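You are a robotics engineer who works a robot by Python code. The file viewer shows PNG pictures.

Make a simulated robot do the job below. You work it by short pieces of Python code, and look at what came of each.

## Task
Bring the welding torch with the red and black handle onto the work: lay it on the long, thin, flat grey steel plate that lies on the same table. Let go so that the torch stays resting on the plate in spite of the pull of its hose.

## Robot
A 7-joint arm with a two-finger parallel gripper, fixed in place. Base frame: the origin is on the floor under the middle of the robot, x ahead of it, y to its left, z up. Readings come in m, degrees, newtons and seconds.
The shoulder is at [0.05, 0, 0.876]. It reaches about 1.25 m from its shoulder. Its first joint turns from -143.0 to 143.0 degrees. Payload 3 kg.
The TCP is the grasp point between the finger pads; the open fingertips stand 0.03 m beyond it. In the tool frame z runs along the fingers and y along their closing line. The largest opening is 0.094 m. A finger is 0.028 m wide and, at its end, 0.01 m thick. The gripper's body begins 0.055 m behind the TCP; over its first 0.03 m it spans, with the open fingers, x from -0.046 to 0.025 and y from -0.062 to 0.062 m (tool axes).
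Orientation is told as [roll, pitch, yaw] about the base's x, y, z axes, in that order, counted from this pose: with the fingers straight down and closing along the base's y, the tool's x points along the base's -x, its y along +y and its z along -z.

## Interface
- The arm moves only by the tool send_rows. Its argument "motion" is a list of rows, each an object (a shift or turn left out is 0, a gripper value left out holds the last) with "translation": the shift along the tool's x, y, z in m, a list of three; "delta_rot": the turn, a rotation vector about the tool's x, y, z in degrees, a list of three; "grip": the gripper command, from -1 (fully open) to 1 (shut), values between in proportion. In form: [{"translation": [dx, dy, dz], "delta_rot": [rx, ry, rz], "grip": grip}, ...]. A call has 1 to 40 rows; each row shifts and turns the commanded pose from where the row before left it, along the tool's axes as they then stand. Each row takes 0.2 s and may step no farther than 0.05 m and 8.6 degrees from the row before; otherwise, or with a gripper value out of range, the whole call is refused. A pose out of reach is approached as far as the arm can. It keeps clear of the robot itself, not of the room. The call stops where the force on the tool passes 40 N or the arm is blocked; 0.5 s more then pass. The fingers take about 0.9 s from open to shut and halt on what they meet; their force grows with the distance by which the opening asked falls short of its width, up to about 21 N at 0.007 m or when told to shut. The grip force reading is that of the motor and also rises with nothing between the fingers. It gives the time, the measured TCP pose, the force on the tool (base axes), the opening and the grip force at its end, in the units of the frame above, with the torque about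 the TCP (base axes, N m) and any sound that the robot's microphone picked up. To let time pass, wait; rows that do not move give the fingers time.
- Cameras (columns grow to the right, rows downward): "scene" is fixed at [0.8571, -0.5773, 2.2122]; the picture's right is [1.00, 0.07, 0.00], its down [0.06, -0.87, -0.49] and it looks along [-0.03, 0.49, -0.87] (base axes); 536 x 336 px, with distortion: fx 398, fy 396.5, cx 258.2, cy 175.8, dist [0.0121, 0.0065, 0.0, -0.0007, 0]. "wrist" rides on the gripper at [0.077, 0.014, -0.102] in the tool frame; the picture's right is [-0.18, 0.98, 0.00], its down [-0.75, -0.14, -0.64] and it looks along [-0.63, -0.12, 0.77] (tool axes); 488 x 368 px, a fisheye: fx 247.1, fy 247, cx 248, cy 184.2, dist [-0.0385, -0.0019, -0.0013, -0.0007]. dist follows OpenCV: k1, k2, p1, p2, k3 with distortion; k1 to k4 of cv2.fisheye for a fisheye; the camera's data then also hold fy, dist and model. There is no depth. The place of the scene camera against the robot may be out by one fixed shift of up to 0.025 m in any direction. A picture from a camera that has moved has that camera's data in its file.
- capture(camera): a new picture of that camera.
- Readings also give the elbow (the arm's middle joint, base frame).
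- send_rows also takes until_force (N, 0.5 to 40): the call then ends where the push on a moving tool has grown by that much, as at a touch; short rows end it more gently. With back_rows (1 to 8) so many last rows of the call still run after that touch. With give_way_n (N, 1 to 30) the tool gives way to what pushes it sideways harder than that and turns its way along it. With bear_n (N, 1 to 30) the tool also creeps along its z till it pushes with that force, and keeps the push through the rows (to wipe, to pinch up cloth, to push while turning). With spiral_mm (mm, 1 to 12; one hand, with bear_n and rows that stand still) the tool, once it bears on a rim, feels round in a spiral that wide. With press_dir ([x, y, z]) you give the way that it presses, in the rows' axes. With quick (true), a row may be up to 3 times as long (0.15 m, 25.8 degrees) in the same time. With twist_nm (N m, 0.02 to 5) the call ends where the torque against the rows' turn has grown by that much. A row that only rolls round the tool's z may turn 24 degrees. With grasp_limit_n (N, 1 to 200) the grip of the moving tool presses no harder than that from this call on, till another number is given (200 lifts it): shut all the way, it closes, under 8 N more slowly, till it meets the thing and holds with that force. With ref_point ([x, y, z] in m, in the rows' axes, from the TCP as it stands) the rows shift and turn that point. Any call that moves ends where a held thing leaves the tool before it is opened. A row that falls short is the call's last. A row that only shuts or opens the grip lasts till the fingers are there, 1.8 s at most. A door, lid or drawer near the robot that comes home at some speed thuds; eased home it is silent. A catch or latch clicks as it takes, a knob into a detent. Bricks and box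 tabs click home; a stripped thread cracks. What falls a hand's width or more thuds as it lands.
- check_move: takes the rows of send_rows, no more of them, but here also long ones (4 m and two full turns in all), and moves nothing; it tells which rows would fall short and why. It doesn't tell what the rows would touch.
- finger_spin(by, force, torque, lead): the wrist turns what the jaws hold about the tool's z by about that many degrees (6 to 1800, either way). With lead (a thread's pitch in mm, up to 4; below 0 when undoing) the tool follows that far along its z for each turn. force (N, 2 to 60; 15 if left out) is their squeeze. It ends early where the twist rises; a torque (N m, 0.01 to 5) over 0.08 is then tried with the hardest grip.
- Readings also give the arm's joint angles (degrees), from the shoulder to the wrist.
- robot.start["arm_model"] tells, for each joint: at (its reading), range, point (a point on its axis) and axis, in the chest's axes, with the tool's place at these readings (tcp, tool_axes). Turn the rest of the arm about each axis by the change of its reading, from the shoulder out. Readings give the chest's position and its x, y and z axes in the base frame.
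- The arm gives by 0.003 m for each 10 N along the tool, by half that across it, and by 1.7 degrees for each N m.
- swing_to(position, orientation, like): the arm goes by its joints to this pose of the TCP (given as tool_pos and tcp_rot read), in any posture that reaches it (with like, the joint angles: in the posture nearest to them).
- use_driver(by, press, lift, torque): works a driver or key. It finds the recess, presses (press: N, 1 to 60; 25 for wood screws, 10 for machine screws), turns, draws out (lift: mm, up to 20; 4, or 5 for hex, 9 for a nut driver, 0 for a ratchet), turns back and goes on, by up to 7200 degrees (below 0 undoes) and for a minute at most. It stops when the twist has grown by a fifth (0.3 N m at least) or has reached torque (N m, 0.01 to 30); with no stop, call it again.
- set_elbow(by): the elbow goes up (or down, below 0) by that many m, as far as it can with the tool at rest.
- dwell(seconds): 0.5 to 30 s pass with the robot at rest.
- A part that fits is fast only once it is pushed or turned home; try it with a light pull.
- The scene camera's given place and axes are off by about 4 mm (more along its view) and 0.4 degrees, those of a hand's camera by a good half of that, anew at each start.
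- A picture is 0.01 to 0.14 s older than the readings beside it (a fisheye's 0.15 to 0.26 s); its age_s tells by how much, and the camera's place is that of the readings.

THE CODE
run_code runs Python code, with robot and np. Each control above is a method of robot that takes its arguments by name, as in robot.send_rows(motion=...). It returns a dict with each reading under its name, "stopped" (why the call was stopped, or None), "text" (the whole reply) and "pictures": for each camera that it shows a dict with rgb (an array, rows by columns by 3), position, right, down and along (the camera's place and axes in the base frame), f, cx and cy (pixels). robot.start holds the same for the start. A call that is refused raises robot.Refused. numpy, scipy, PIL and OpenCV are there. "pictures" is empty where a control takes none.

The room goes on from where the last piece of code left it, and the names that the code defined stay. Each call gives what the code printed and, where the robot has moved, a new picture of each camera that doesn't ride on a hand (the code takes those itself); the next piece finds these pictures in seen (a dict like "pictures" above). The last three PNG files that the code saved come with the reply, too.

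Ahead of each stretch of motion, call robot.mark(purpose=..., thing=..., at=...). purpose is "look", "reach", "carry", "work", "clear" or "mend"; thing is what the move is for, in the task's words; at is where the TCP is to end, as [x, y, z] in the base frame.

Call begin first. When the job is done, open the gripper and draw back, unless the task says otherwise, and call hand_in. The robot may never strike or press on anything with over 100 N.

Request:
begin()

```text
The code runs in /workdir/runs/start0.
t: 0.0
tool_pos: [0.4725, 0.3143, 1.0711]
tcp_rot: [-0.1, 0.0, 0.0]
wrist_force: [0.4, 0.3, -0.3]
wrist_torque: [-0.01, -0.02, 0.01]
finger_gap: 0.0939
gripper_force: 0.1
joint angles: [-36.7, 5.4, 0.1, 24.2, -0.2, 22.4, 36.7]
elbow: [0.2937, 0.1793, 1.4585]
chest position: [0.0005, 0.0, 0.9603]
chest axes: [[1.0, -0.0002, -0.0001], [0.0002, 1.0, -0.0001], [0.0001, 0.0001, 1.0]]
at 0 s; pictures: scene
```

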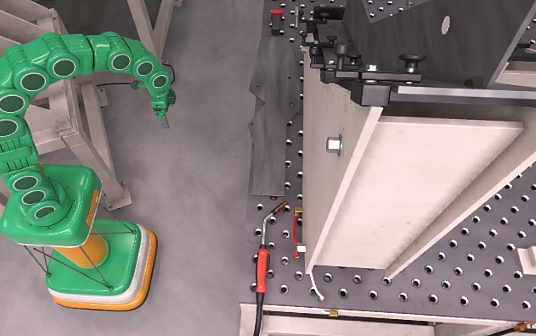

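```python
from PIL import Image
import cv2, json
print({k:v for k,v in robot.start.items() if k not in('pictures',)})
s=robot.capture(camera='scene'); w=robot.capture(camera='wrist')
S0=s['pictures']['scene']; W0=w['pictures']['wrist']
print({k:v for k,v in S0.items() if k!='rgb'}); print({k:v for k,v in W0.items() if k!='rgb'})
Image.fromarray(S0['rgb']).resize((536*3,336*3),Image.LANCZOS).save('s.png')
Image.fromarray(S0['rgb']).crop((220,170,340,336)).resize((120*7,166*7),Image.LANCZOS).save('s2.png')
Image.fromarray(W0['rgb']).resize((488*2,368*2),Image.LANCZOS).save('w.png')
```

```text
{'stopped': None, 'text': 't: 0.0\ntool_pos: [0.4725, 0.3143, 1.0711]\ntcp_rot: [-0.1, 0.0, 0.0]\nwrist_force: [0.4, 0.3, -0.3]\nwrist_torque: [-0.01, -0.02, 0.01]\nfinger_gap: 0.0939\ngripper_force: 0.1\njoint angles: [-36.7, 5.4, 0.1, 24.2, -0.2, 22.4, 36.7]\nelbow: [0.2937, 0.1793, 1.4585]\nchest position: [0.0005, 0.0, 0.9603]\nchest axes: [[1.0, -0.0002, -0.0001], [0.0002, 1.0, -0.0001], [0.0001, 0.0001, 1.0]]', 't': 0.0, 'tool_pos': [0.4725, 0.3143, 1.0711], 'tcp_rot': [-0.1, 0.0, 0.0], 'wrist_force': [0.4, 0.3, -0.3], 'wrist_torque': [-0.01, -0.02, 0.01], 'finger_gap': 0.0939, 'gripper_force': 0.1, 'joint angles': [-36.7, 5.4, 0.1, 24.2, -0.2, 22.4, 36.7], 'elbow': [0.2937, 0.1793, 1.4585], 'chest position': [0.0005, 0.0, 0.9603], 'chest axes': [[1.0, -0.0002, -0.0001], [0.0002, 1.0, -0.0001], [0.0001, 0.0001, 1.0]], 'arm_model': {'at': [-36.68, 5.36, 0.07, 24.18, -0.15, 22.41, 36.71], 'range': [[-141.0, 141.0], [-24.0, 37.0], [-36.0, 36.0], [-17.0, 37.0], [-164.0, 164.0], [-39.0, 39.0], [-172.0, 172.0]], 'point': [[0.05, -0.0001, -0.0848], [0.0683, 0.0136, 0.1621], [0.1047, 0.0406, 0.3193], [0.2904, 0.1782, 0.4977], [0.3509, 0.2232, 0.466], [0.4731, 0.3144, 0.3055], [0.4731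, 0.3144, 0.2455]], 'axis': [[0.0001, 0.0001, -1.0], [-1.7922, 2.4059, 0.0001], [1.5412, 1.1481, -0.5538], [-2.3872, 3.2095, 0.0099], [0.7391, 0.5509, -0.3875], [-1.793, 2.4053, 0.0], [-0.0003, -0.0002, -1.0]], 'slides': [False, False, False, False, False, False, False], 'tcp': [0.4731, 0.3143, 0.1105], 'tool_axes': [[-1.0, 0.0001, 0.0003], [0.0001, 1.0, -0.0002], [-0.0003, -0.0002, -1.0]]}}
{'position': array([ 0.8571, -0.5773,  2.2122]), 'right': array([0.9979, 0.065 , 0.    ]), 'down': array([ 0.0565, -0.8674, -0.4945]), 'along': array([-0.0321,  0.4934, -0.8692]), 'f': 398.0, 'cx': 258.2, 'cy': 175.8, 'fy': 396.5, 'dist': array([ 0.0121,  0.0065,  0.    , -0.0007,  0.    ]), 'model': 'radial', 'age_s': 0.104}
{'position': array([0.3977, 0.3287, 1.1728]), 'right': array([ 1.855e-01,  9.826e-01, -9.000e-04]), 'down': array([ 0.7536, -0.1417,  0.6419]), 'along': array([ 0.6306, -0.1198, -0.7668]), 'f': 247.1, 'cx': 248.0, 'cy': 184.2, 'fy': 247.0, 'dist': array([-0.0385, -0.0019, -0.0013, -0.0007]), 'model': 'fisheye', 'age_s': 0.167}
at 0 s; pictures: s.png, s2.png, w.png
```

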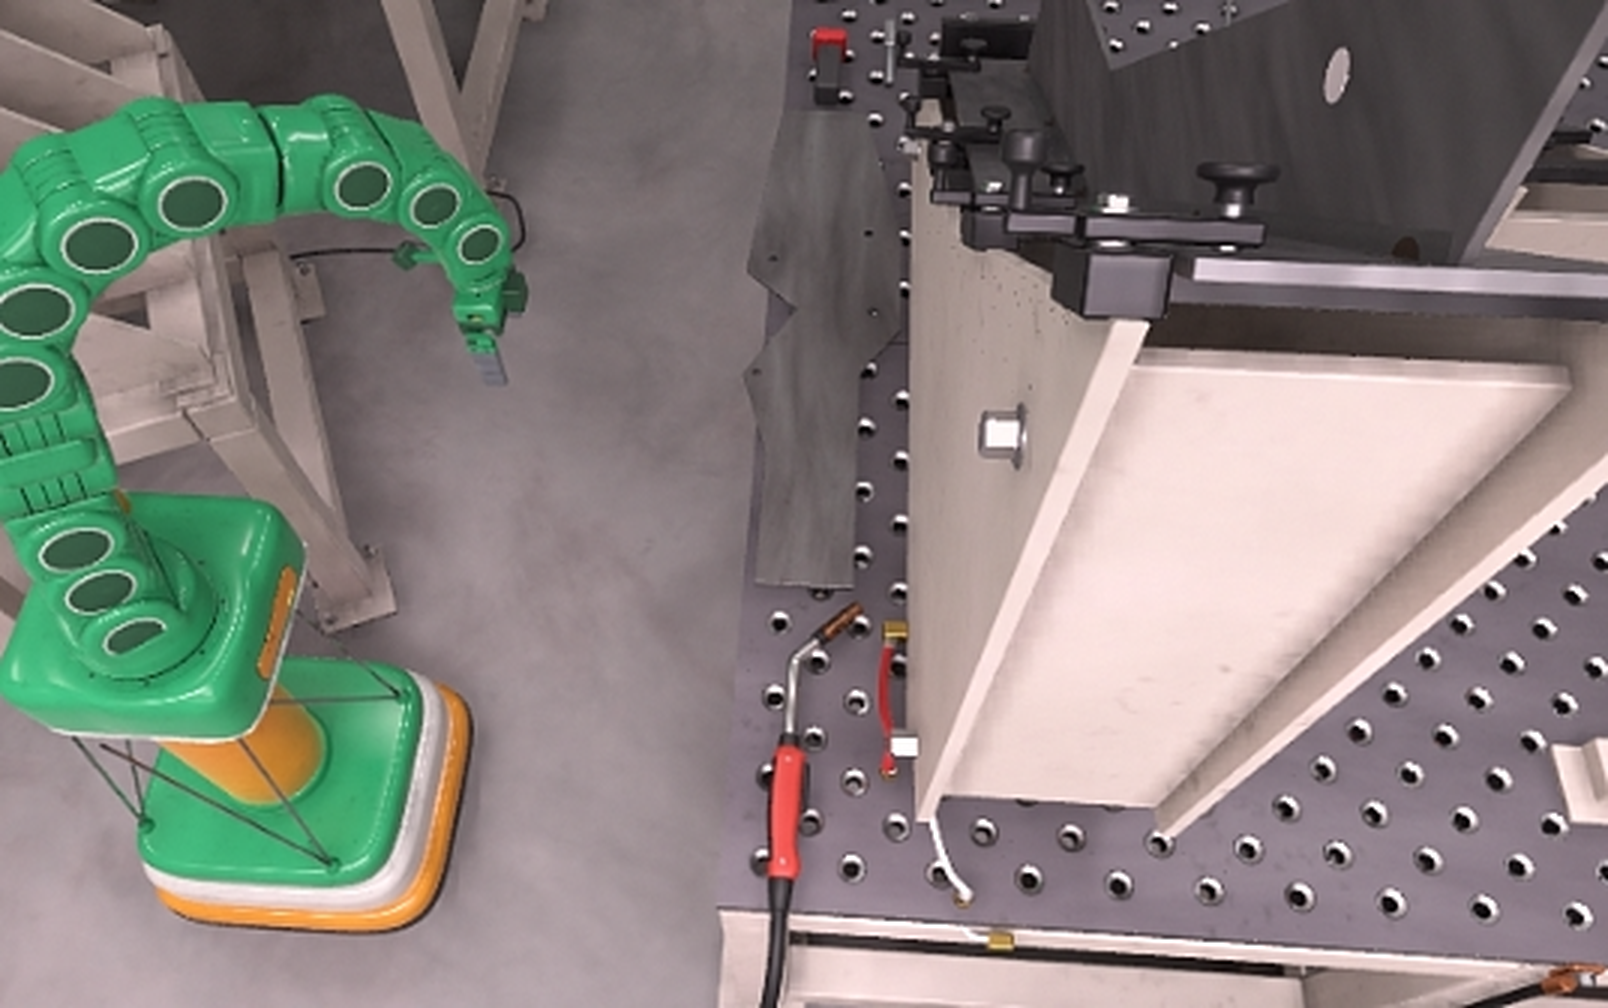

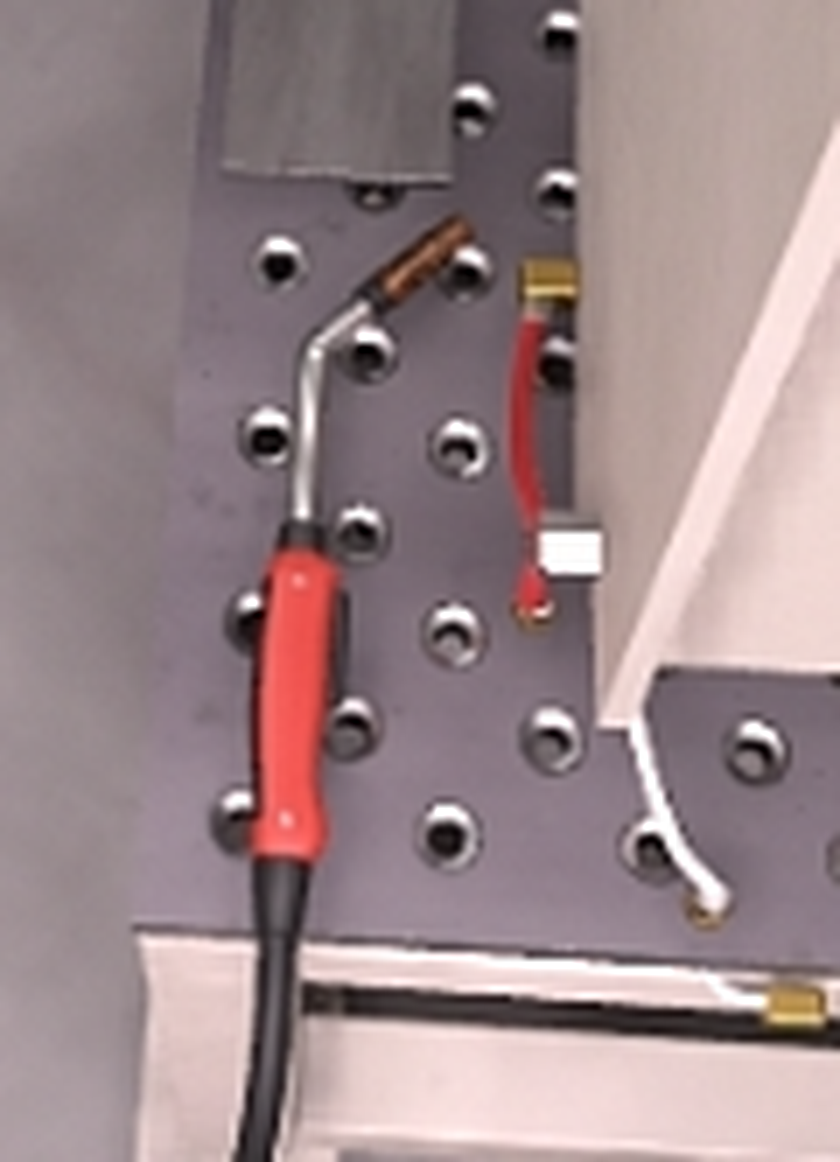

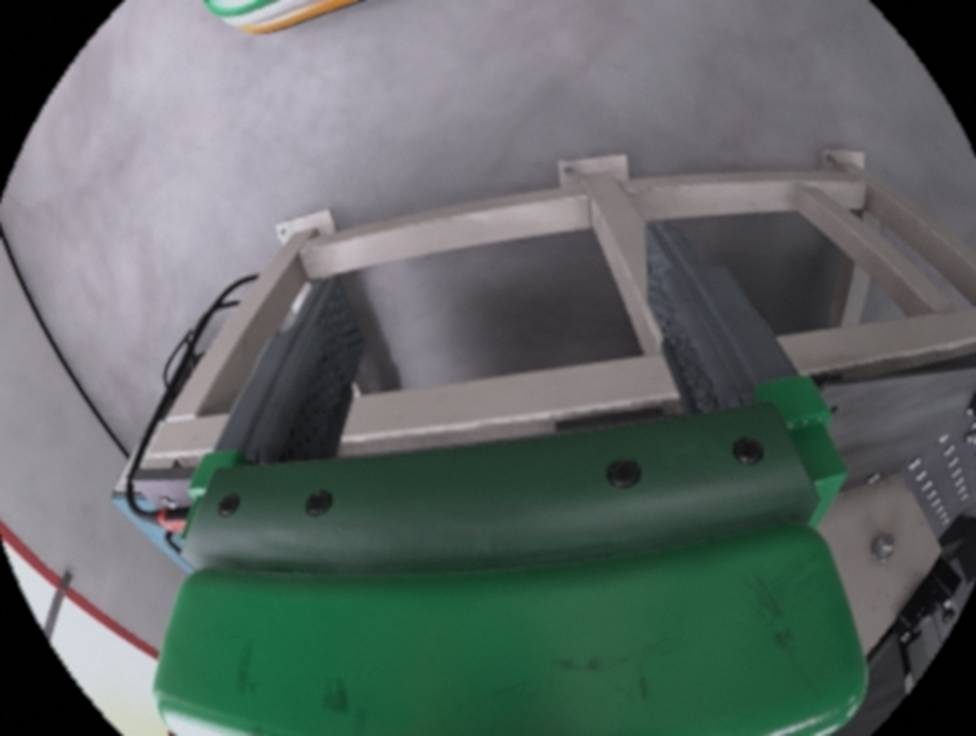

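```python
def ray(P,u,v):
    K=np.array([[P['f'],0,P['cx']],[0,P['fy'],P['cy']],[0,0,1.]])
    p=np.array([[[u,v]]],float)
    if P['model']=='fisheye':
        xd=np.array([(u-P['cx'])/P['f'],(v-P['cy'])/P['fy']]); td=np.linalg.norm(xd); t=td;k=P['dist']
        for _ in range(50): t=td/(1+k[0]*t**2+k[1]*t**4+k[2]*t**6+k[3]*t**8)
        c=np.r_[xd/max(td,1e-9)*np.sin(t),np.cos(t)]
    else:
        c=np.r_[cv2.undistortPoints(p,K,np.array(P['dist']))[0,0],1]
    d=c[0]*P['right']+c[1]*P['down']+c[2]*P['along']
    return np.array(P['position']),d/np.linalg.norm(d)
def onz(P,u,v,z):
    o,d=ray(P,u,v); return o+d*(z-o[2])/d[2]
def onx(P,u,v,x):
    o,d=ray(P,u,v); return o+d*(x-o[0])/d[0]
def tri(*obs):
    A=np.zeros((3,3));b=np.zeros(3);R=[ray(*x) for x in obs]
    for o,d in R:
        M=np.eye(3)-np.outer(d,d);A+=M;b+=M@o
    p=np.linalg.solve(A,b)
    return p.round(4),[round(float(np.linalg.norm(np.cross(p-o,d))),4) for o,d in R]
def proj(P,X):
    X=np.atleast_2d(X)-P['position']; c=np.c_[X@P['right'],X@P['down'],X@P['along']]
    if P['model']=='fisheye':
        r=np.hypot(c[:,0],c[:,1]);t=np.arctan2(r,c[:,2]);k=P['dist'];td=t*(1+k[0]*t**2+k[1]*t**4+k[2]*t**6+k[3]*t**8)
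        return np.c_[P['cx']+P['f']*td*c[:,0]/r,P['cy']+P['fy']*td*c[:,1]/r]
    K=np.array([[P['f'],0,P['cx']],[0,P['fy'],P['cy']],[0,0,1.]])
    return cv2.projectPoints(c,np.zeros(3),np.zeros(3),K,np.array(P['dist']))[0][:,0]
np.set_printoptions(precision=4,suppress=True)
def s3(u,v): return ((u+.5)/3-.5,(v+.5)/3-.5)
def s7(u,v): return (220+(u+.5)/7-.5,170+(v+.5)/7-.5)
print(tri((S0,*s7(135,930)),(W0,57,246.5)))
print(tri((S0,*s7(285,860)),(W0,80,260)))
for z in(0.85,):
  for n,p in dict(h1=(852,868),h2=(1029,879),h3=(1118,885),h4=(1209,891),h5=(1298,898),h6=(1390,904),h7=(1483,910),h8=(855,781),h9=(857,701),h10=(860,626),h11=(862,557),h12=(864,490),h13=(866,427),h14=(869,369),
     corner=(718,908),pl1=(755,583),pl2=(853,587),pl3=(783,110),pl4=(858,113),pl5=(858,372),pl6=(743,375),pl7=(762,440),pl8=(796,308),pl9=(748,270),pl10=(897,335),wallA=(917,820),wallB=(906,600)).items(): print(n,onz(S0,*s3(*p),z))
  for n,p in dict(tip=(465,225),bend=(315,350),neck=(302,525),hf=(302,550),hr=(285,860),boot=(278,935)).items(): print(n,onz(S0,*s7(*p),z+.018))
Image.fromarray(W0['rgb']).crop((0,100,180,320)).resize((900,1100),Image.LANCZOS).rotate(180).save('w.png')
Image.fromarray(S0['rgb']).crop((230,0,430,210)).resize((1000,1050),Image.LANCZOS).save('s.png')
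```

```text
(array([ 0.7705, -0.3045,  0.885 ]), [0.0067, 0.0067])
(array([ 0.8412, -0.2648,  0.8777]), [0.003, 0.003])
h1 [ 0.9216 -0.24    0.85  ]
h2 [ 1.1204 -0.2392  0.85  ]
h3 [ 1.2194 -0.2392  0.85  ]
h4 [ 1.3201 -0.239   0.85  ]
h5 [ 1.4177 -0.24    0.85  ]
h6 [ 1.518  -0.2396  0.85  ]
h7 [ 1.6185 -0.2389  0.85  ]
h8 [ 0.9218 -0.1388  0.85  ]
h9 [ 0.921  -0.0388  0.85  ]
h10 [0.9216 0.0618 0.85  ]
h11 [0.9212 0.1605 0.85  ]
h12 [0.9209 0.2628 0.85  ]
h13 [0.9207 0.3652 0.85  ]
h14 [0.9222 0.4655 0.85  ]
corner [ 0.7747 -0.2936  0.85  ]
pl1 [0.7857 0.1138 0.85  ]
pl2 [0.911  0.1161 0.85  ]
pl3 [0.7676 0.9864 0.85  ]
pl4 [0.8904 0.9874 0.85  ]
pl5 [0.9068 0.4592 0.85  ]
pl6 [0.7444 0.4433 0.85  ]
pl7 [0.7791 0.3343 0.85  ]
pl8 [0.8124 0.5704 0.85  ]
pl9 [0.7366 0.6389 0.85  ]
pl10 [0.961  0.5296 0.85  ]
wallA [ 0.9945 -0.1803  0.85  ]
wallB [0.9788 0.102  0.85  ]
tip [0.9187 0.0806 0.868 ]
bend [0.8427 0.0028 0.868 ]
neck [ 0.8417 -0.0934  0.868 ]
hf [ 0.8424 -0.1066  0.868 ]
hr [ 0.8436 -0.2608  0.868 ]
boot [ 0.8425 -0.2956  0.868 ]
at 0 s; pictures: w.png, s.png
```

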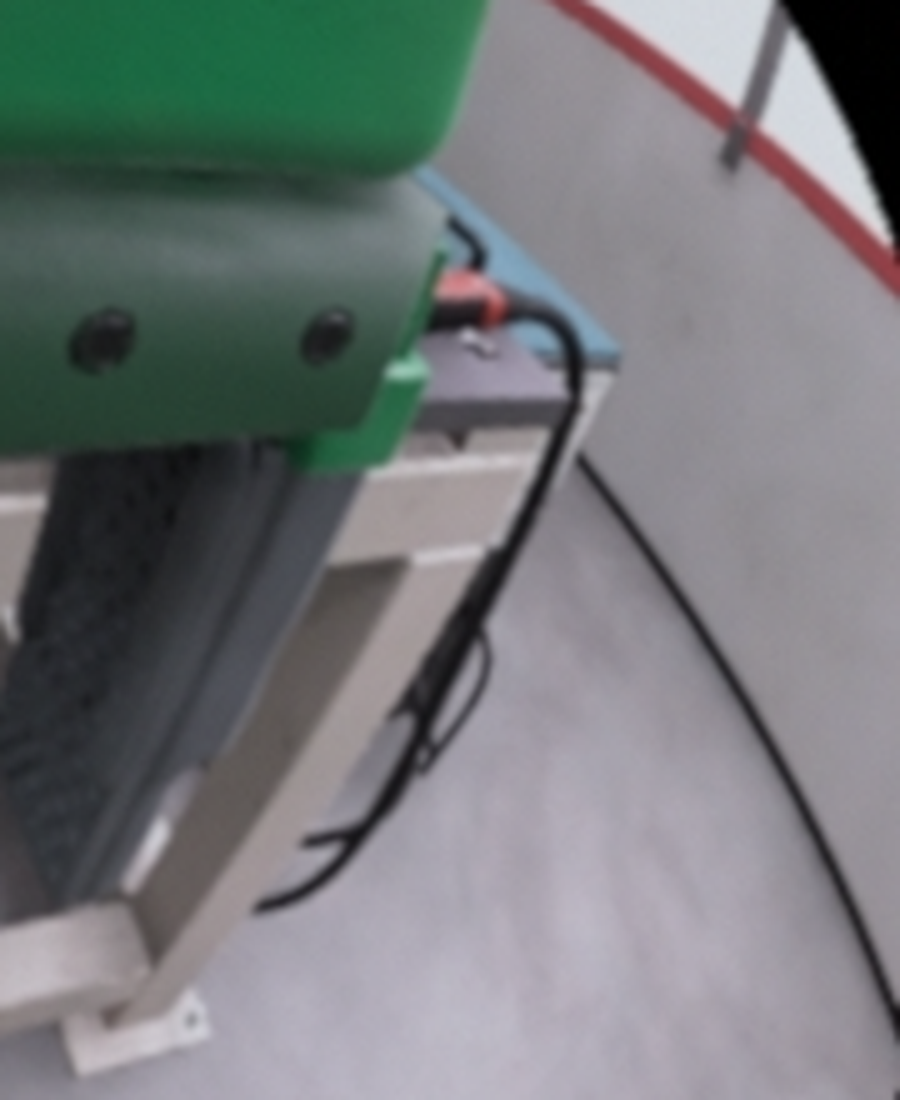

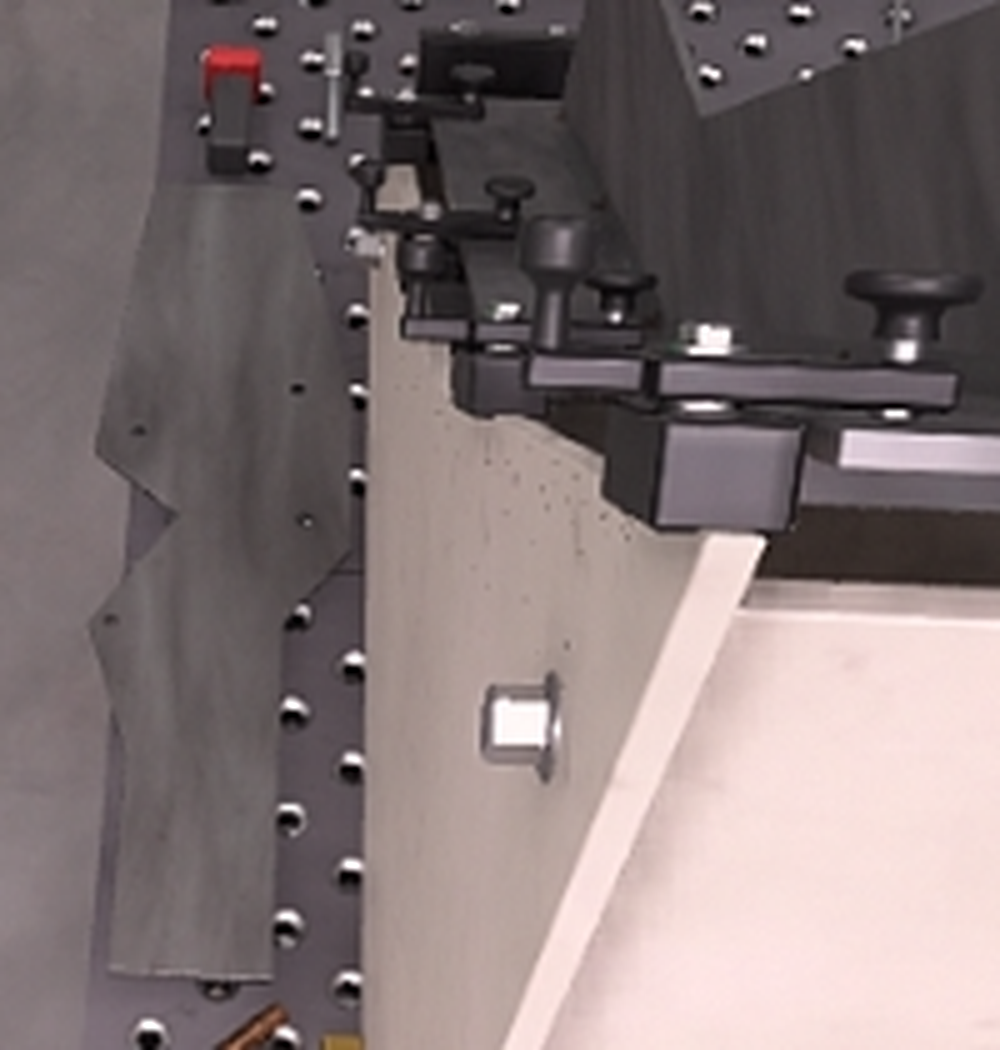

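```python
def ony(P,u,v,y):
    o,d=ray(P,u,v); return o+d*(y-o[1])/d[1]
print('top corner',onx(S0,*s3(1113,322),0.9945), ony(S0,*s3(1113,322),-0.18))
b=onx(S0,*s3(1022,435),0.985);print('bolt base',b, ony(S0,*s3(980,435),b[1]))
b=onx(S0,*s3(918,745),0.99);print('bolt2 base',b, ony(S0,*s3(892,745),b[1]))
for p in[(1085,320),(1008,225),(940,190),(905,130),(905,60),(915,150),(925,100)]:
    print(p,[onz(S0,*s3(*p),z) for z in (1.55,1.65,1.75)])
from scipy.spatial.transform import Rotation as Rot, Slerp
R0=np.diag([-1.,1,-1])
def Rof(rpy): return Rot.from_euler('xyz',rpy,degrees=True).as_matrix()@R0
def rows_from(p,R,poses,grips=None):
    out=[]
    for i,(q,Q) in enumerate(poses):
        r=dict(translation=(R.T@(q-p)).tolist(),delta_rot=Rot.from_matrix(R.T@Q).as_rotvec(degrees=True).tolist())
        if grips is not None and grips[i] is not None: r['grip']=float(grips[i])
        out.append(r);p,R=q,Q
    return out
p0=np.array(robot.start['tool_pos']);Rs=Rof(robot.start['tcp_rot'])
for yaw in(90,-90):
    Q=Rof([0,0,yaw])
    poses=[(np.array(x),Q) for x in([0.80,-0.18,1.03],[0.84,-0.18,0.88],[0.84,-0.18,0.94],[0.84,0.28,0.94],[0.84,0.28,0.88],[0.8,0.28,1.05])]
    print(yaw,robot.check_move(motion=rows_from(p0,Rs,poses))['text'])
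Image.fromarray(S0['rgb']).crop((90,20,210,140)).resize((960,960),Image.LANCZOS).save('s.png')
Image.fromarray(W0['rgb']).crop((368,160,488,350)).resize((720,1140),Image.LANCZOS).rotate(180).save('w.png')
```

```text
top corner [ 0.9945 -0.1981  1.7634] [ 1.001  -0.18    1.7421]
bolt base [ 0.985  -0.1432  1.5851] [ 0.9589 -0.1432  1.5826]
bolt2 base [ 0.99   -0.1079  0.9004] [ 0.9607 -0.1079  0.895 ]
(1085, 320) [array([ 1.0402, -0.0171,  1.55  ]), array([ 1.0126, -0.1017,  1.65  ]), array([ 0.9849, -0.1863,  1.75  ])]
(1008, 225) [array([0.9886, 0.0705, 1.55  ]), array([ 0.9688, -0.0273,  1.65  ]), array([ 0.9489, -0.1251,  1.75  ])]
(940, 190) [array([0.9381, 0.1032, 1.55  ]), array([0.9259, 0.0005, 1.65  ]), array([ 0.9137, -0.1023,  1.75  ])]
(905, 130) [array([0.9108, 0.1665, 1.55  ]), array([0.9027, 0.0542, 1.65  ]), array([ 0.8946, -0.0581,  1.75  ])]
(905, 60) [array([0.9098, 0.2482, 1.55  ]), array([0.9019, 0.1235, 1.65  ]), array([ 0.8939, -0.0011,  1.75  ])]
(915, 150) [array([0.9188, 0.1448, 1.55  ]), array([0.9095, 0.0358, 1.65  ]), array([ 0.9002, -0.0733,  1.75  ])]
(925, 100) [array([0.9264, 0.2017, 1.55  ]), array([0.9159, 0.0841, 1.65  ]), array([ 0.9055, -0.0336,  1.75  ])]
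90 every row is in reach
-90 every row is in reach
at 0 s; pictures: scene, s.png, w.png
```

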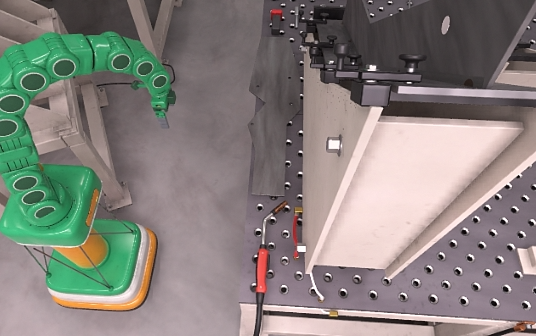

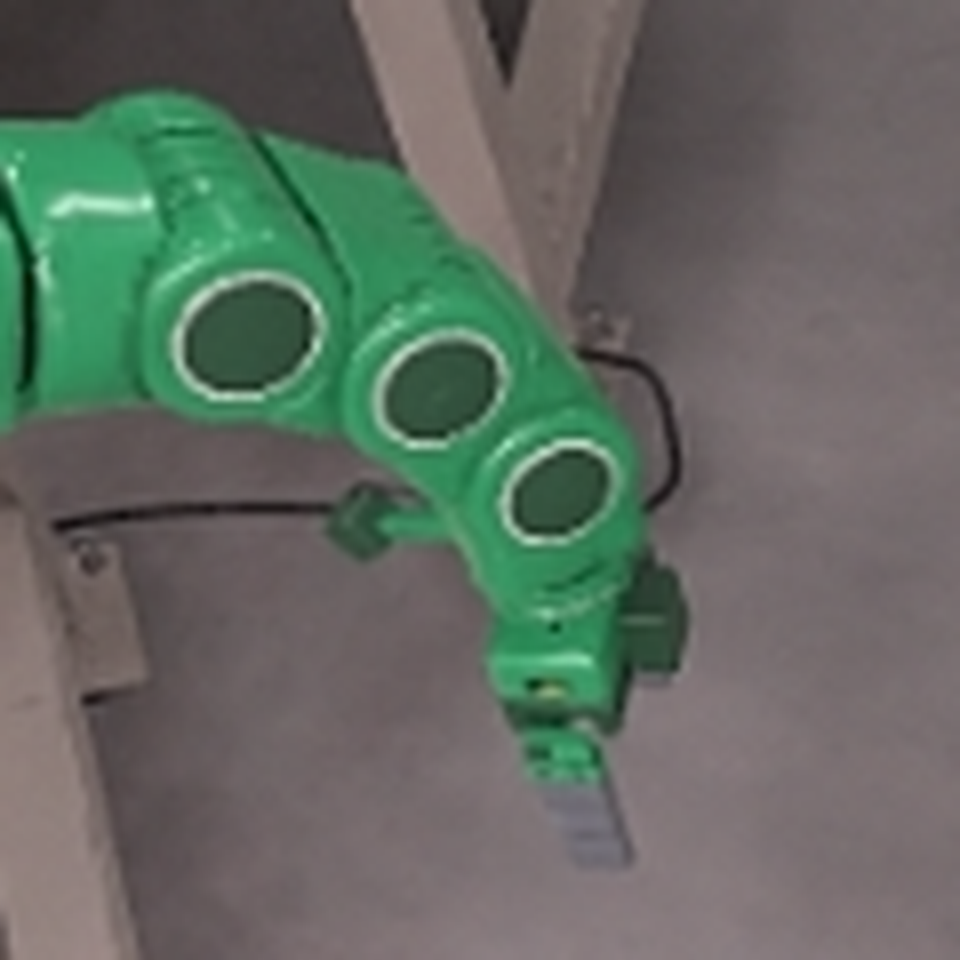

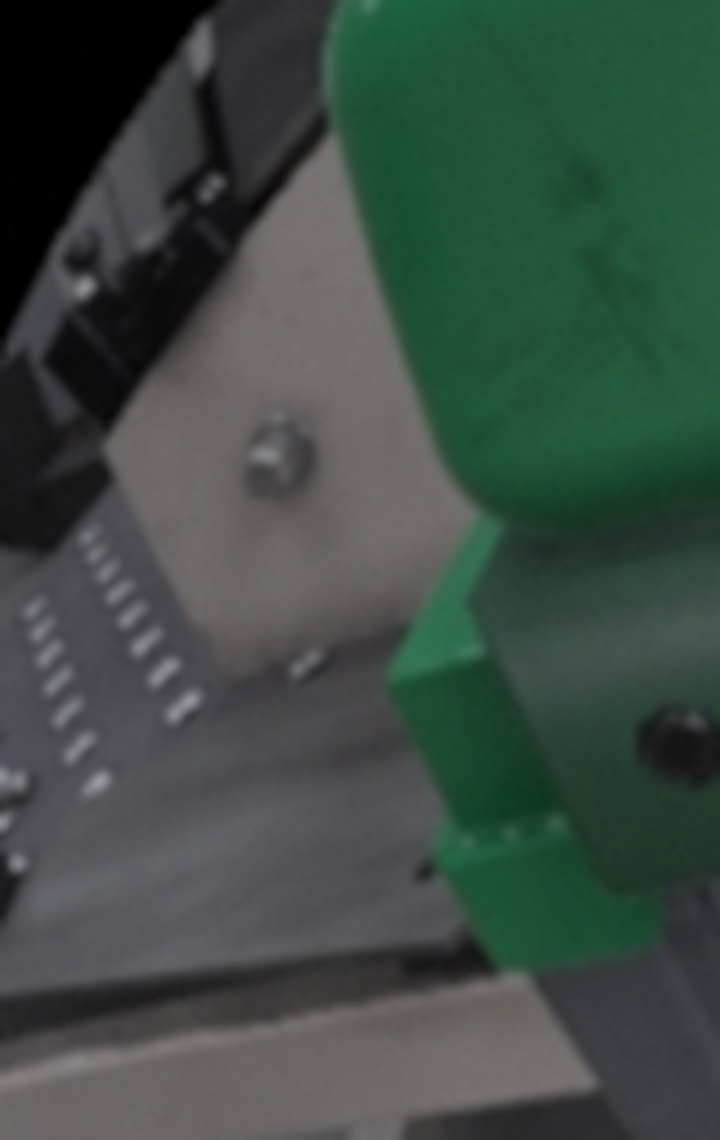

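```python
cur=dict(p=p0.copy(),R=Rs.copy())
def ease(n,ramp=3):
    w=np.array([min(1,(i+.7)/ramp,(n-i-.3)/ramp) for i in range(n)]);return np.cumsum(w)/w.sum()
def path(p1,R1,n,ctrl=None,ramp=3):
    p,R=cur['p'],cur['R'];sl=Slerp([0,1],Rot.from_matrix([R,R1]));out=[]
    for t in np.clip(ease(n,ramp),0,1):
        pts=[p]+[np.array(c) for c in (ctrl or [])]+[np.array(p1)]
        while len(pts)>1: pts=[a+(b-a)*t for a,b in zip(pts,pts[1:])]
        out.append((pts[0],sl(t).as_matrix()))
    return out
def run(poses,grips=None,**kw):
    r=robot.send_rows(motion=rows_from(cur['p'],cur['R'],poses,grips),**kw)
    if r['stopped']: cur.update(p=np.array(r['tool_pos']),R=Rof(r['tcp_rot']))
    else: cur.update(p=poses[-1][0].copy(),R=poses[-1][1].copy())
    print(r['text']);return r
def shot(name='w.png',k=3):
    P=robot.capture(camera='wrist')['pictures']['wrist']
    Image.fromarray(P['rgb']).resize((488*k,368*k),Image.LANCZOS).save(name);return P
RG=Rof([0,0,-90])
tgt=[0.80,-0.15,1.02]
robot.mark(purpose='reach',thing='welding torch with the red and black handle',at=tgt)
r=run(path(tgt,RG,16,ctrl=[[0.66,0.05,1.075]]))
import time; time.sleep(0.3)
W1=shot()
```

```text
t: 3.8
tool_pos: [0.8, -0.1498, 1.0156]
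tcp_rot: [-0.2, 0.3, -89.8]
wrist_force: [0.7, 0.4, 0.0]
wrist_torque: [0.03, -0.01, -0.01]
finger_gap: 0.0939
gripper_force: 0.2
joint angles: [5.6, 18.0, 3.9, 8.9, -4.3, 30.2, 77.9]
elbow: [0.5411, -0.0952, 1.3237]
joints allow a turn about the tool's z of: [90.0, -250.0]
chest position: [0.0005, -0.0001, 0.9603]
chest axes: [[1.0, -0.0002, -0.0001], [0.0002, 1.0, 0.0], [0.0001, 0.0, 1.0]]
at 4 s; pictures: scene, w.png
```

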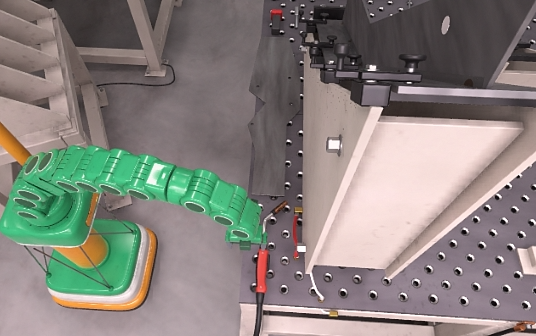

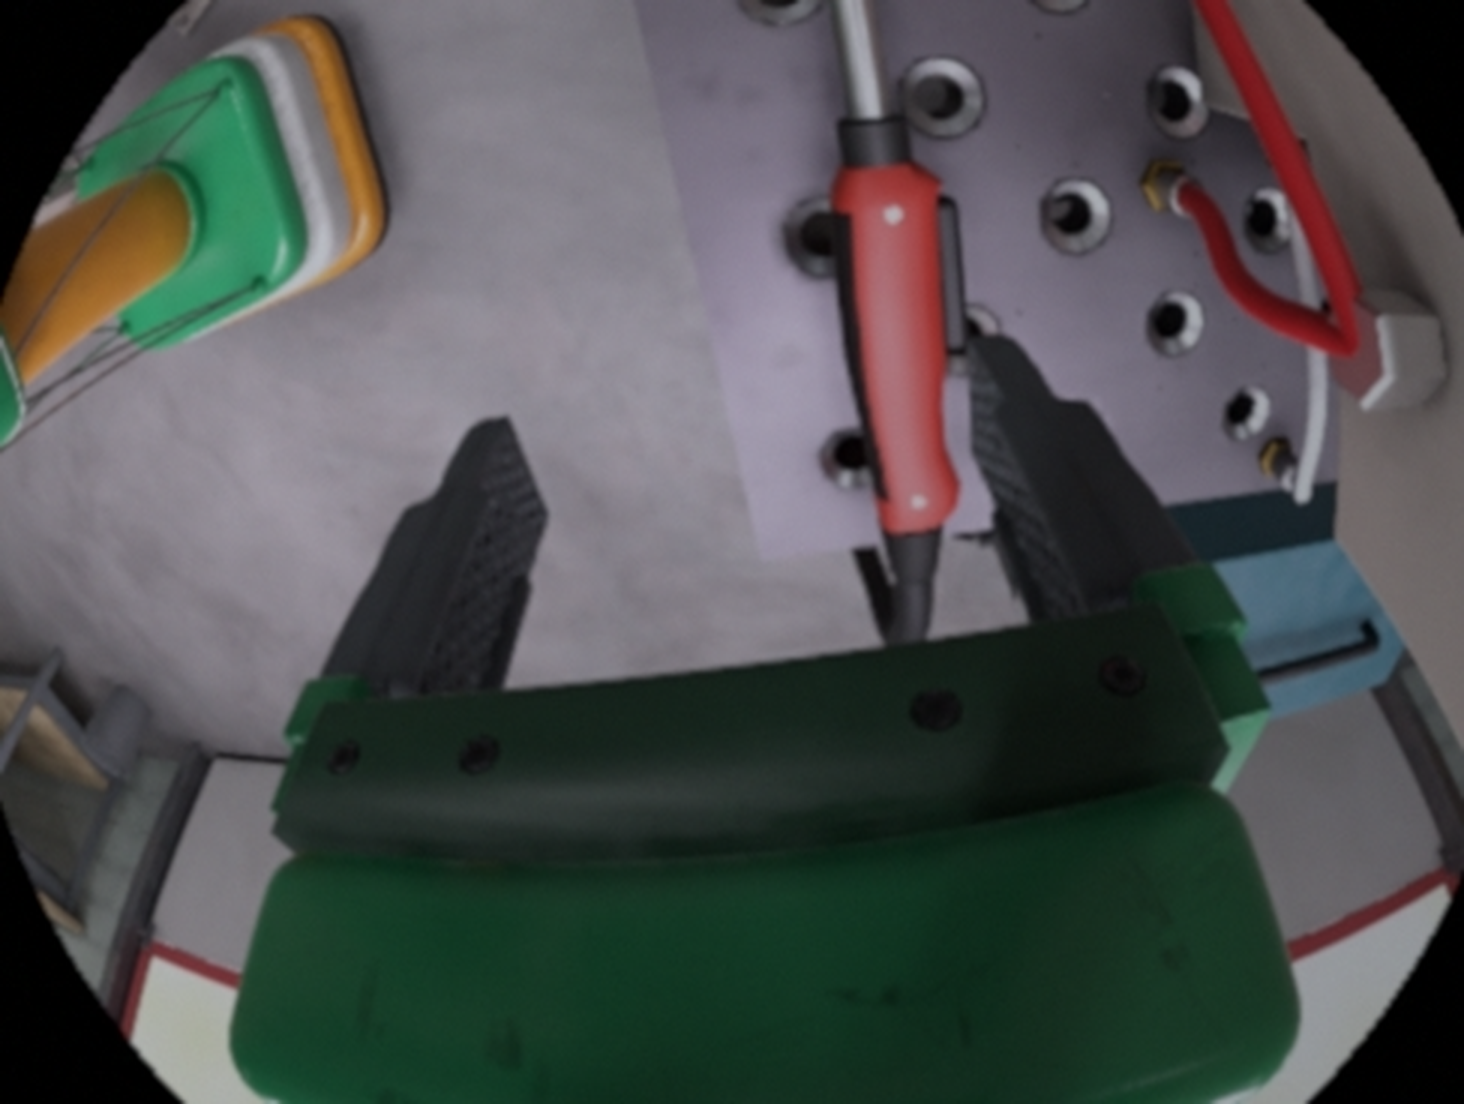

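```python
print({k:v for k,v in W1.items() if k!='rgb'})
pairs=dict(hA=((941,97),(360,533)),hB=((1076,215),(455,634)),hC=((1174,322),(552,739)),hD=((1247,412),(652,848)),corner=((762,561),(135,930)),
 scr1=((893,214),(298,580)),scr2=((919,502),(286,821)))
for n,(a,b) in pairs.items(): print(n,tri((W1,*s3(*a)),(S0,*s7(*b))))
H=[(941,97),(1076,215),(1174,322),(1247,412),(1178,101),(1270,220),(824,236),(851,457)]
for z in (0.84,0.85,0.86):
    X=np.array([onz(W1,*s3(*h),z) for h in H]);print(z,X[:,:2].tolist().__class__,X[:,:2].round(4).tolist(),np.linalg.norm(X[0]-X[3])/np.hypot(.15,.15),np.linalg.norm(X[0]-X[4])/.1,np.linalg.norm(X[6]-X[7])/.1)
for n,a in dict(neck=(868,120),hfL=(835,190),hfR=(942,188),trigF=(950,198),trigR=(958,355),trigO=(966,340),mL=(850,360),mR=(946,360),wL=(860,420),wR=(944,410),rL=(876,500),rR=(960,490),rear=(914,532)).items(): print(n,onz(W1,*s3(*a),0.868))
Image.fromarray(W1['rgb']).crop((250,20,350,220)).resize((600,1200),Image.BICUBIC).save('w.png')
```

```text
{'position': array([ 0.8145, -0.0739,  1.1199]), 'right': array([ 0.9833, -0.1817, -0.0049]), 'down': array([-0.137 , -0.7587,  0.6368]), 'along': array([-0.1195, -0.6256, -0.771 ]), 'f': 247.1, 'cx': 248.0, 'cy': 184.2, 'fy': 247.0, 'dist': array([-0.0385, -0.0019, -0.0013, -0.0007]), 'model': 'fisheye', 'age_s': 0.178}
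hA (array([ 0.8721, -0.0973,  0.8741]), [0.0012, 0.0012])
hB (array([ 0.9214, -0.1443,  0.8671]), [0.0009, 0.0009])
hC (array([ 0.9703, -0.1926,  0.8628]), [0.0007, 0.0007])
hD (array([ 1.0195, -0.2413,  0.8617]), [0.0014, 0.0014])
corner (array([ 0.7775, -0.2951,  0.8545]), [0.0029, 0.0029])
scr1 (array([ 0.845 , -0.1317,  0.8983]), [0.0034, 0.0034])
scr2 (array([ 0.8466, -0.2473,  0.8901]), [0.0035, 0.0035])
0.84 <class 'list'> [[0.8814, -0.1], [0.9338, -0.1513], [0.9848, -0.2027], [1.0382, -0.2547], [0.9854, -0.0997], [1.0385, -0.1518], [0.8295, -0.1514], [0.828, -0.2543]] 1.0384216598723741 1.0397222374042572 1.0290017402338596
0.85 <class 'list'> [[0.879, -0.0991], [0.9295, -0.1486], [0.9787, -0.1981], [1.0302, -0.2482], [0.9793, -0.0988], [1.0305, -0.149], [0.829, -0.1486], [0.8275, -0.2479]] 1.001321922113447 1.0025760338528367 0.9922385483712712
0.86 <class 'list'> [[0.8766, -0.0981], [0.9252, -0.1458], [0.9726, -0.1935], [1.0222, -0.2418], [0.9732, -0.0979], [1.0225, -0.1462], [0.8284, -0.1459], [0.827, -0.2414]] 0.9642221843545193 0.9654298303014153 0.9554753565086824
neck [ 0.8489 -0.1036  0.868 ]
hfL [ 0.8342 -0.1274  0.868 ]
hfR [ 0.8713 -0.1307  0.868 ]
trigF [ 0.8738 -0.1346  0.868 ]
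trigR [ 0.8725 -0.1967  0.868 ]
trigO [ 0.8759 -0.1908  0.868 ]
mL [ 0.8309 -0.1933  0.868 ]
mR [ 0.8676 -0.1983  0.868 ]
wL [ 0.8319 -0.2197  0.868 ]
wR [ 0.8658 -0.2201  0.868 ]
rL [ 0.835  -0.2593  0.868 ]
rR [ 0.8716 -0.2601  0.868 ]
rear [ 0.8506 -0.2794  0.868 ]
at 4 s; pictures: w.png
```

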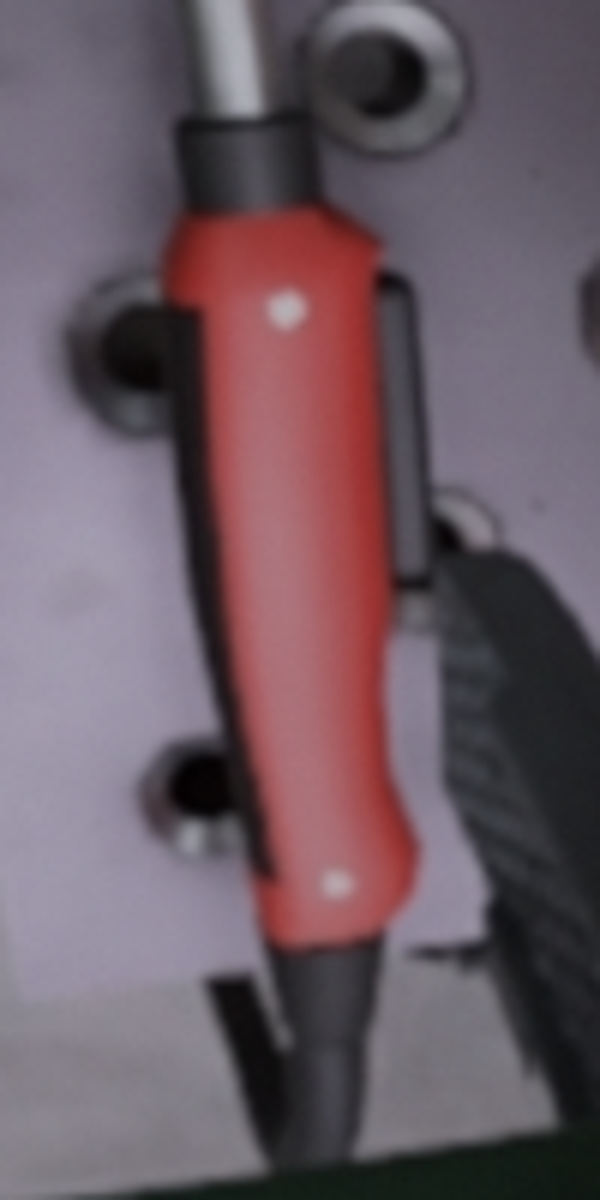

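```python
cur.update(p=np.array(r['tool_pos']),R=Rof(r['tcp_rot']))
robot.mark(purpose='reach',thing='welding torch with the red and black handle',at=[0.849,-0.218,0.935])
ps=path([0.849,-0.218,0.935],RG,7,ctrl=[[0.849,-0.218,0.99]],ramp=2.5)
r=run(ps,[-0.5]*7)
time.sleep(0.3);W2=shot()
```

```text
t: 5.5
tool_pos: [0.8505, -0.2174, 0.9393]
tcp_rot: [0.3, -0.2, -90.3]
wrist_force: [0.0, -0.2, -0.3]
wrist_torque: [-0.02, -0.03, -0.03]
finger_gap: 0.071
gripper_force: 0.1
joint angles: [7.2, 23.6, 5.3, 3.4, -3.5, 31.8, 72.7]
elbow: [0.5941, -0.1368, 1.2253]
joints allow a turn about the tool's z of: [100.0, -250.0]
chest position: [0.0005, -0.0001, 0.9603]
chest axes: [[1.0, -0.0002, -0.0001], [0.0002, 1.0, 0.0], [0.0001, 0.0, 1.0]]
at 5 s; pictures: scene, w.png
```

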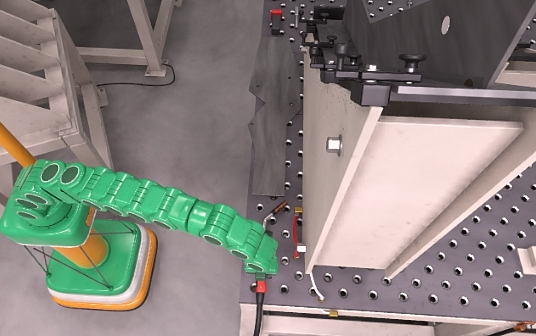

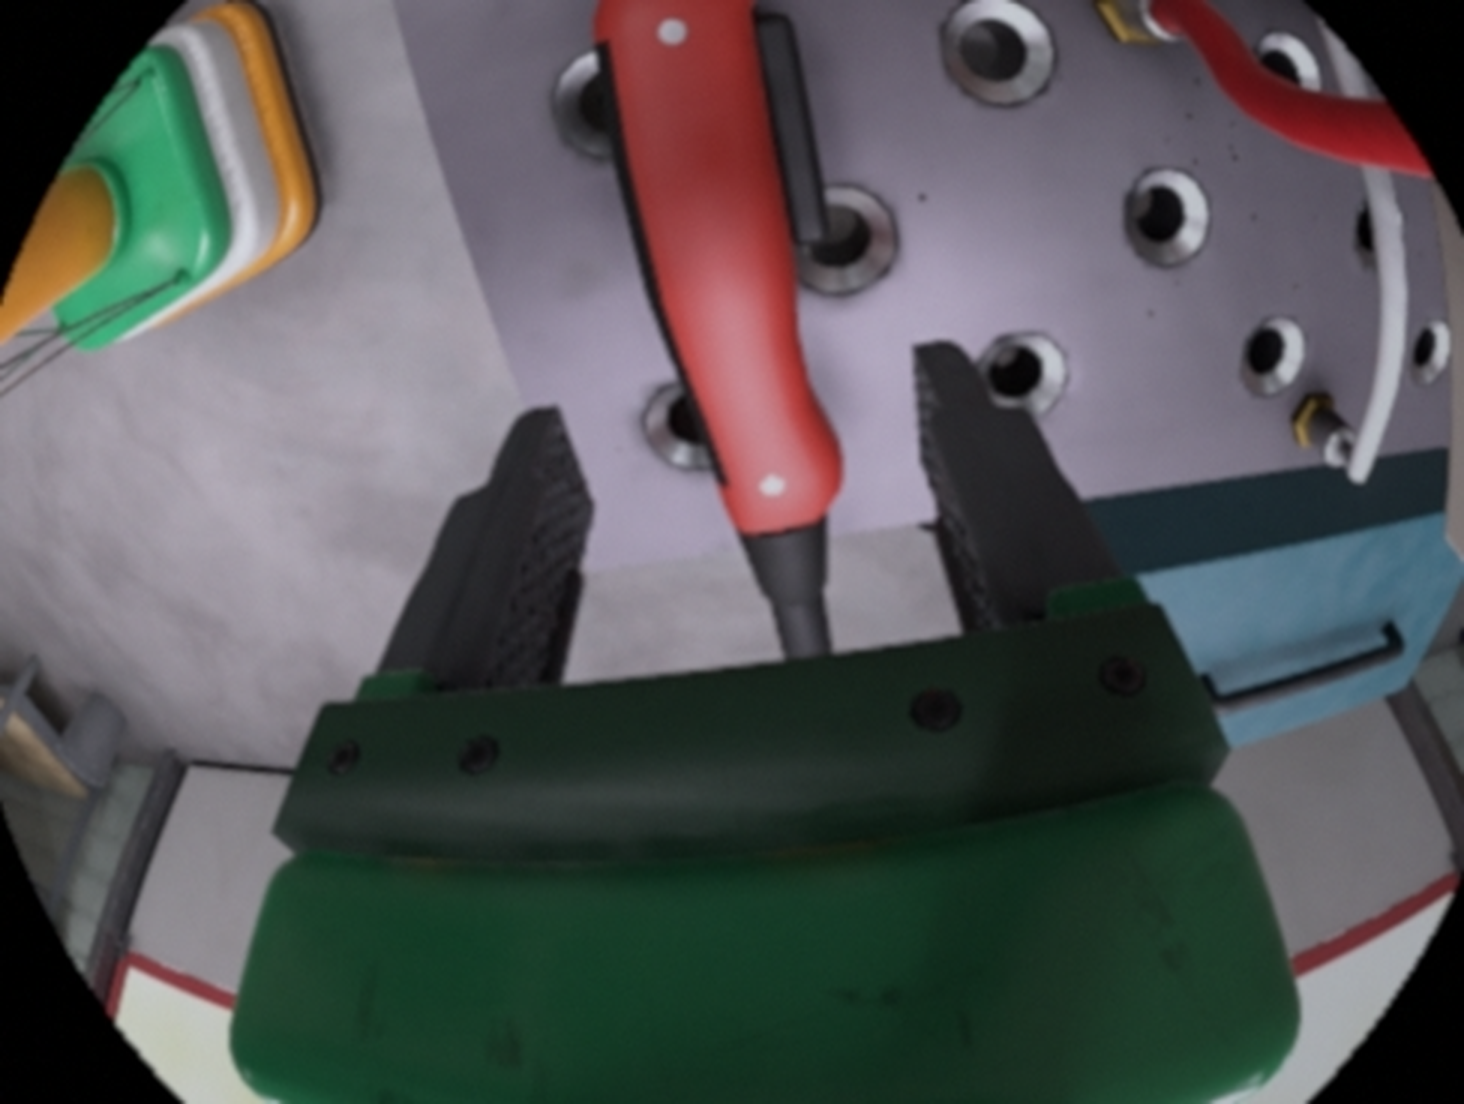

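```python
print(robot.capture(camera='wrist')['text'])
print(W2['position'])
for n,(a,b) in dict(scr1=((893,214),(672,31)),scr2=((919,502),(772,485)),hB=((1076,215),(998,50)),hC=((1174,322),(1167,217)),hD=((1247,412),(1274,355)),trig=((957,353),(815,241))).items():
    print(n,tri((W1,*s3(*a)),(W2,*s3(*b))))
H=[(998,50),(1167,217),(1274,355),(842,240),(1022,373),(688,424)]
print(np.array([onz(W2,*s3(*h),.85) for h in H]))
for n,a in dict(trigR=(815,243),mL=(645,280),mR=(797,260),wL=(675,360),wR=(798,335),w2L=(692,400),w2R=(807,380),rL=(722,485),rR=(842,460),rear=(785,530)).items(): print(n,onz(W2,*s3(*a),0.868))
print(proj(W2,[np.array(r['tool_pos'])+Rof(r['tcp_rot'])@np.array([a,b,0.03]) for a in(.014,-.014) for b in(-.0355,.0355)])*3+1)
```

```text
taken
[ 0.8643 -0.1423  1.0413]
scr1 (array([ 0.8511, -0.1356,  0.88  ]), [0.0001, 0.0001])
scr2 (array([ 0.8512, -0.2519,  0.8827]), [0.0004, 0.0004])
hB (array([ 0.9297, -0.1493,  0.8481]), [0.0006, 0.0006])
hC (array([ 0.9801, -0.1993,  0.8473]), [0.0002, 0.0002])
hD (array([ 1.0318, -0.2496,  0.847 ]), [0.0007, 0.0007])
trig (array([ 0.8712, -0.1915,  0.8752]), [0.0011, 0.0011])
[[ 0.9285 -0.1494  0.85  ]
 [ 0.9782 -0.1985  0.85  ]
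 [ 1.0283 -0.2474  0.85  ]
 [ 0.8803 -0.1989  0.85  ]
 [ 0.9295 -0.2464  0.85  ]
 [ 0.8278 -0.2473  0.85  ]]
trigR [ 0.8722 -0.1934  0.868 ]
mL [ 0.8302 -0.1949  0.868 ]
mR [ 0.8673 -0.197   0.868 ]
wL [ 0.8323 -0.218   0.868 ]
wR [ 0.8643 -0.2171  0.868 ]
w2L [ 0.834  -0.2304  0.868 ]
w2R [ 0.8647 -0.2302  0.868 ]
rL [ 0.8362 -0.2588  0.868 ]
rR [ 0.8708 -0.2567  0.868 ]
rear [ 0.8512 -0.2783  0.868 ]
[[562.5174 397.9455]
 [911.6392 340.1349]
 [600.9024 505.8483]
 [919.9637 458.2527]]
at 5 s; pictures: none, as the robot has not moved
```

```python
cur.update(p=np.array(r['tool_pos']),R=Rof(r['tcp_rot']))
RH=cur['R'].copy()
g=[0.849,-0.217,0.8845]
robot.mark(purpose='reach',thing='welding torch with the red and black handle',at=g)
ps=path(g,RH,5,ramp=2.5)
r=run(ps+[ps[-1]]*4,[None]*6+[1,1,1])
time.sleep(0.3);W3=shot()
```

```text
t: 7.8
tool_pos: [0.8483, -0.2191, 0.8833]
tcp_rot: [0.4, -0.2, -90.3]
wrist_force: [-0.6, 0.1, 0.2]
mean force: [-0.29, -0.05, 0.4]
wrist_torque: [-0.03, 0.01, 0.02]
finger_gap: 0.0355
gripper_force: 21.4
joint angles: [6.8, 23.9, 5.8, 5.2, -3.6, 29.0, 72.6]
elbow: [0.5975, -0.1365, 1.1983]
joints allow a turn about the tool's z of: [100.0, -250.0]
chest position: [0.0005, -0.0001, 0.9603]
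chest axes: [[1.0, -0.0002, -0.0001], [0.0002, 1.0, 0.0], [0.0001, 0.0, 1.0]]
at 8 s; pictures: scene, w.png
```

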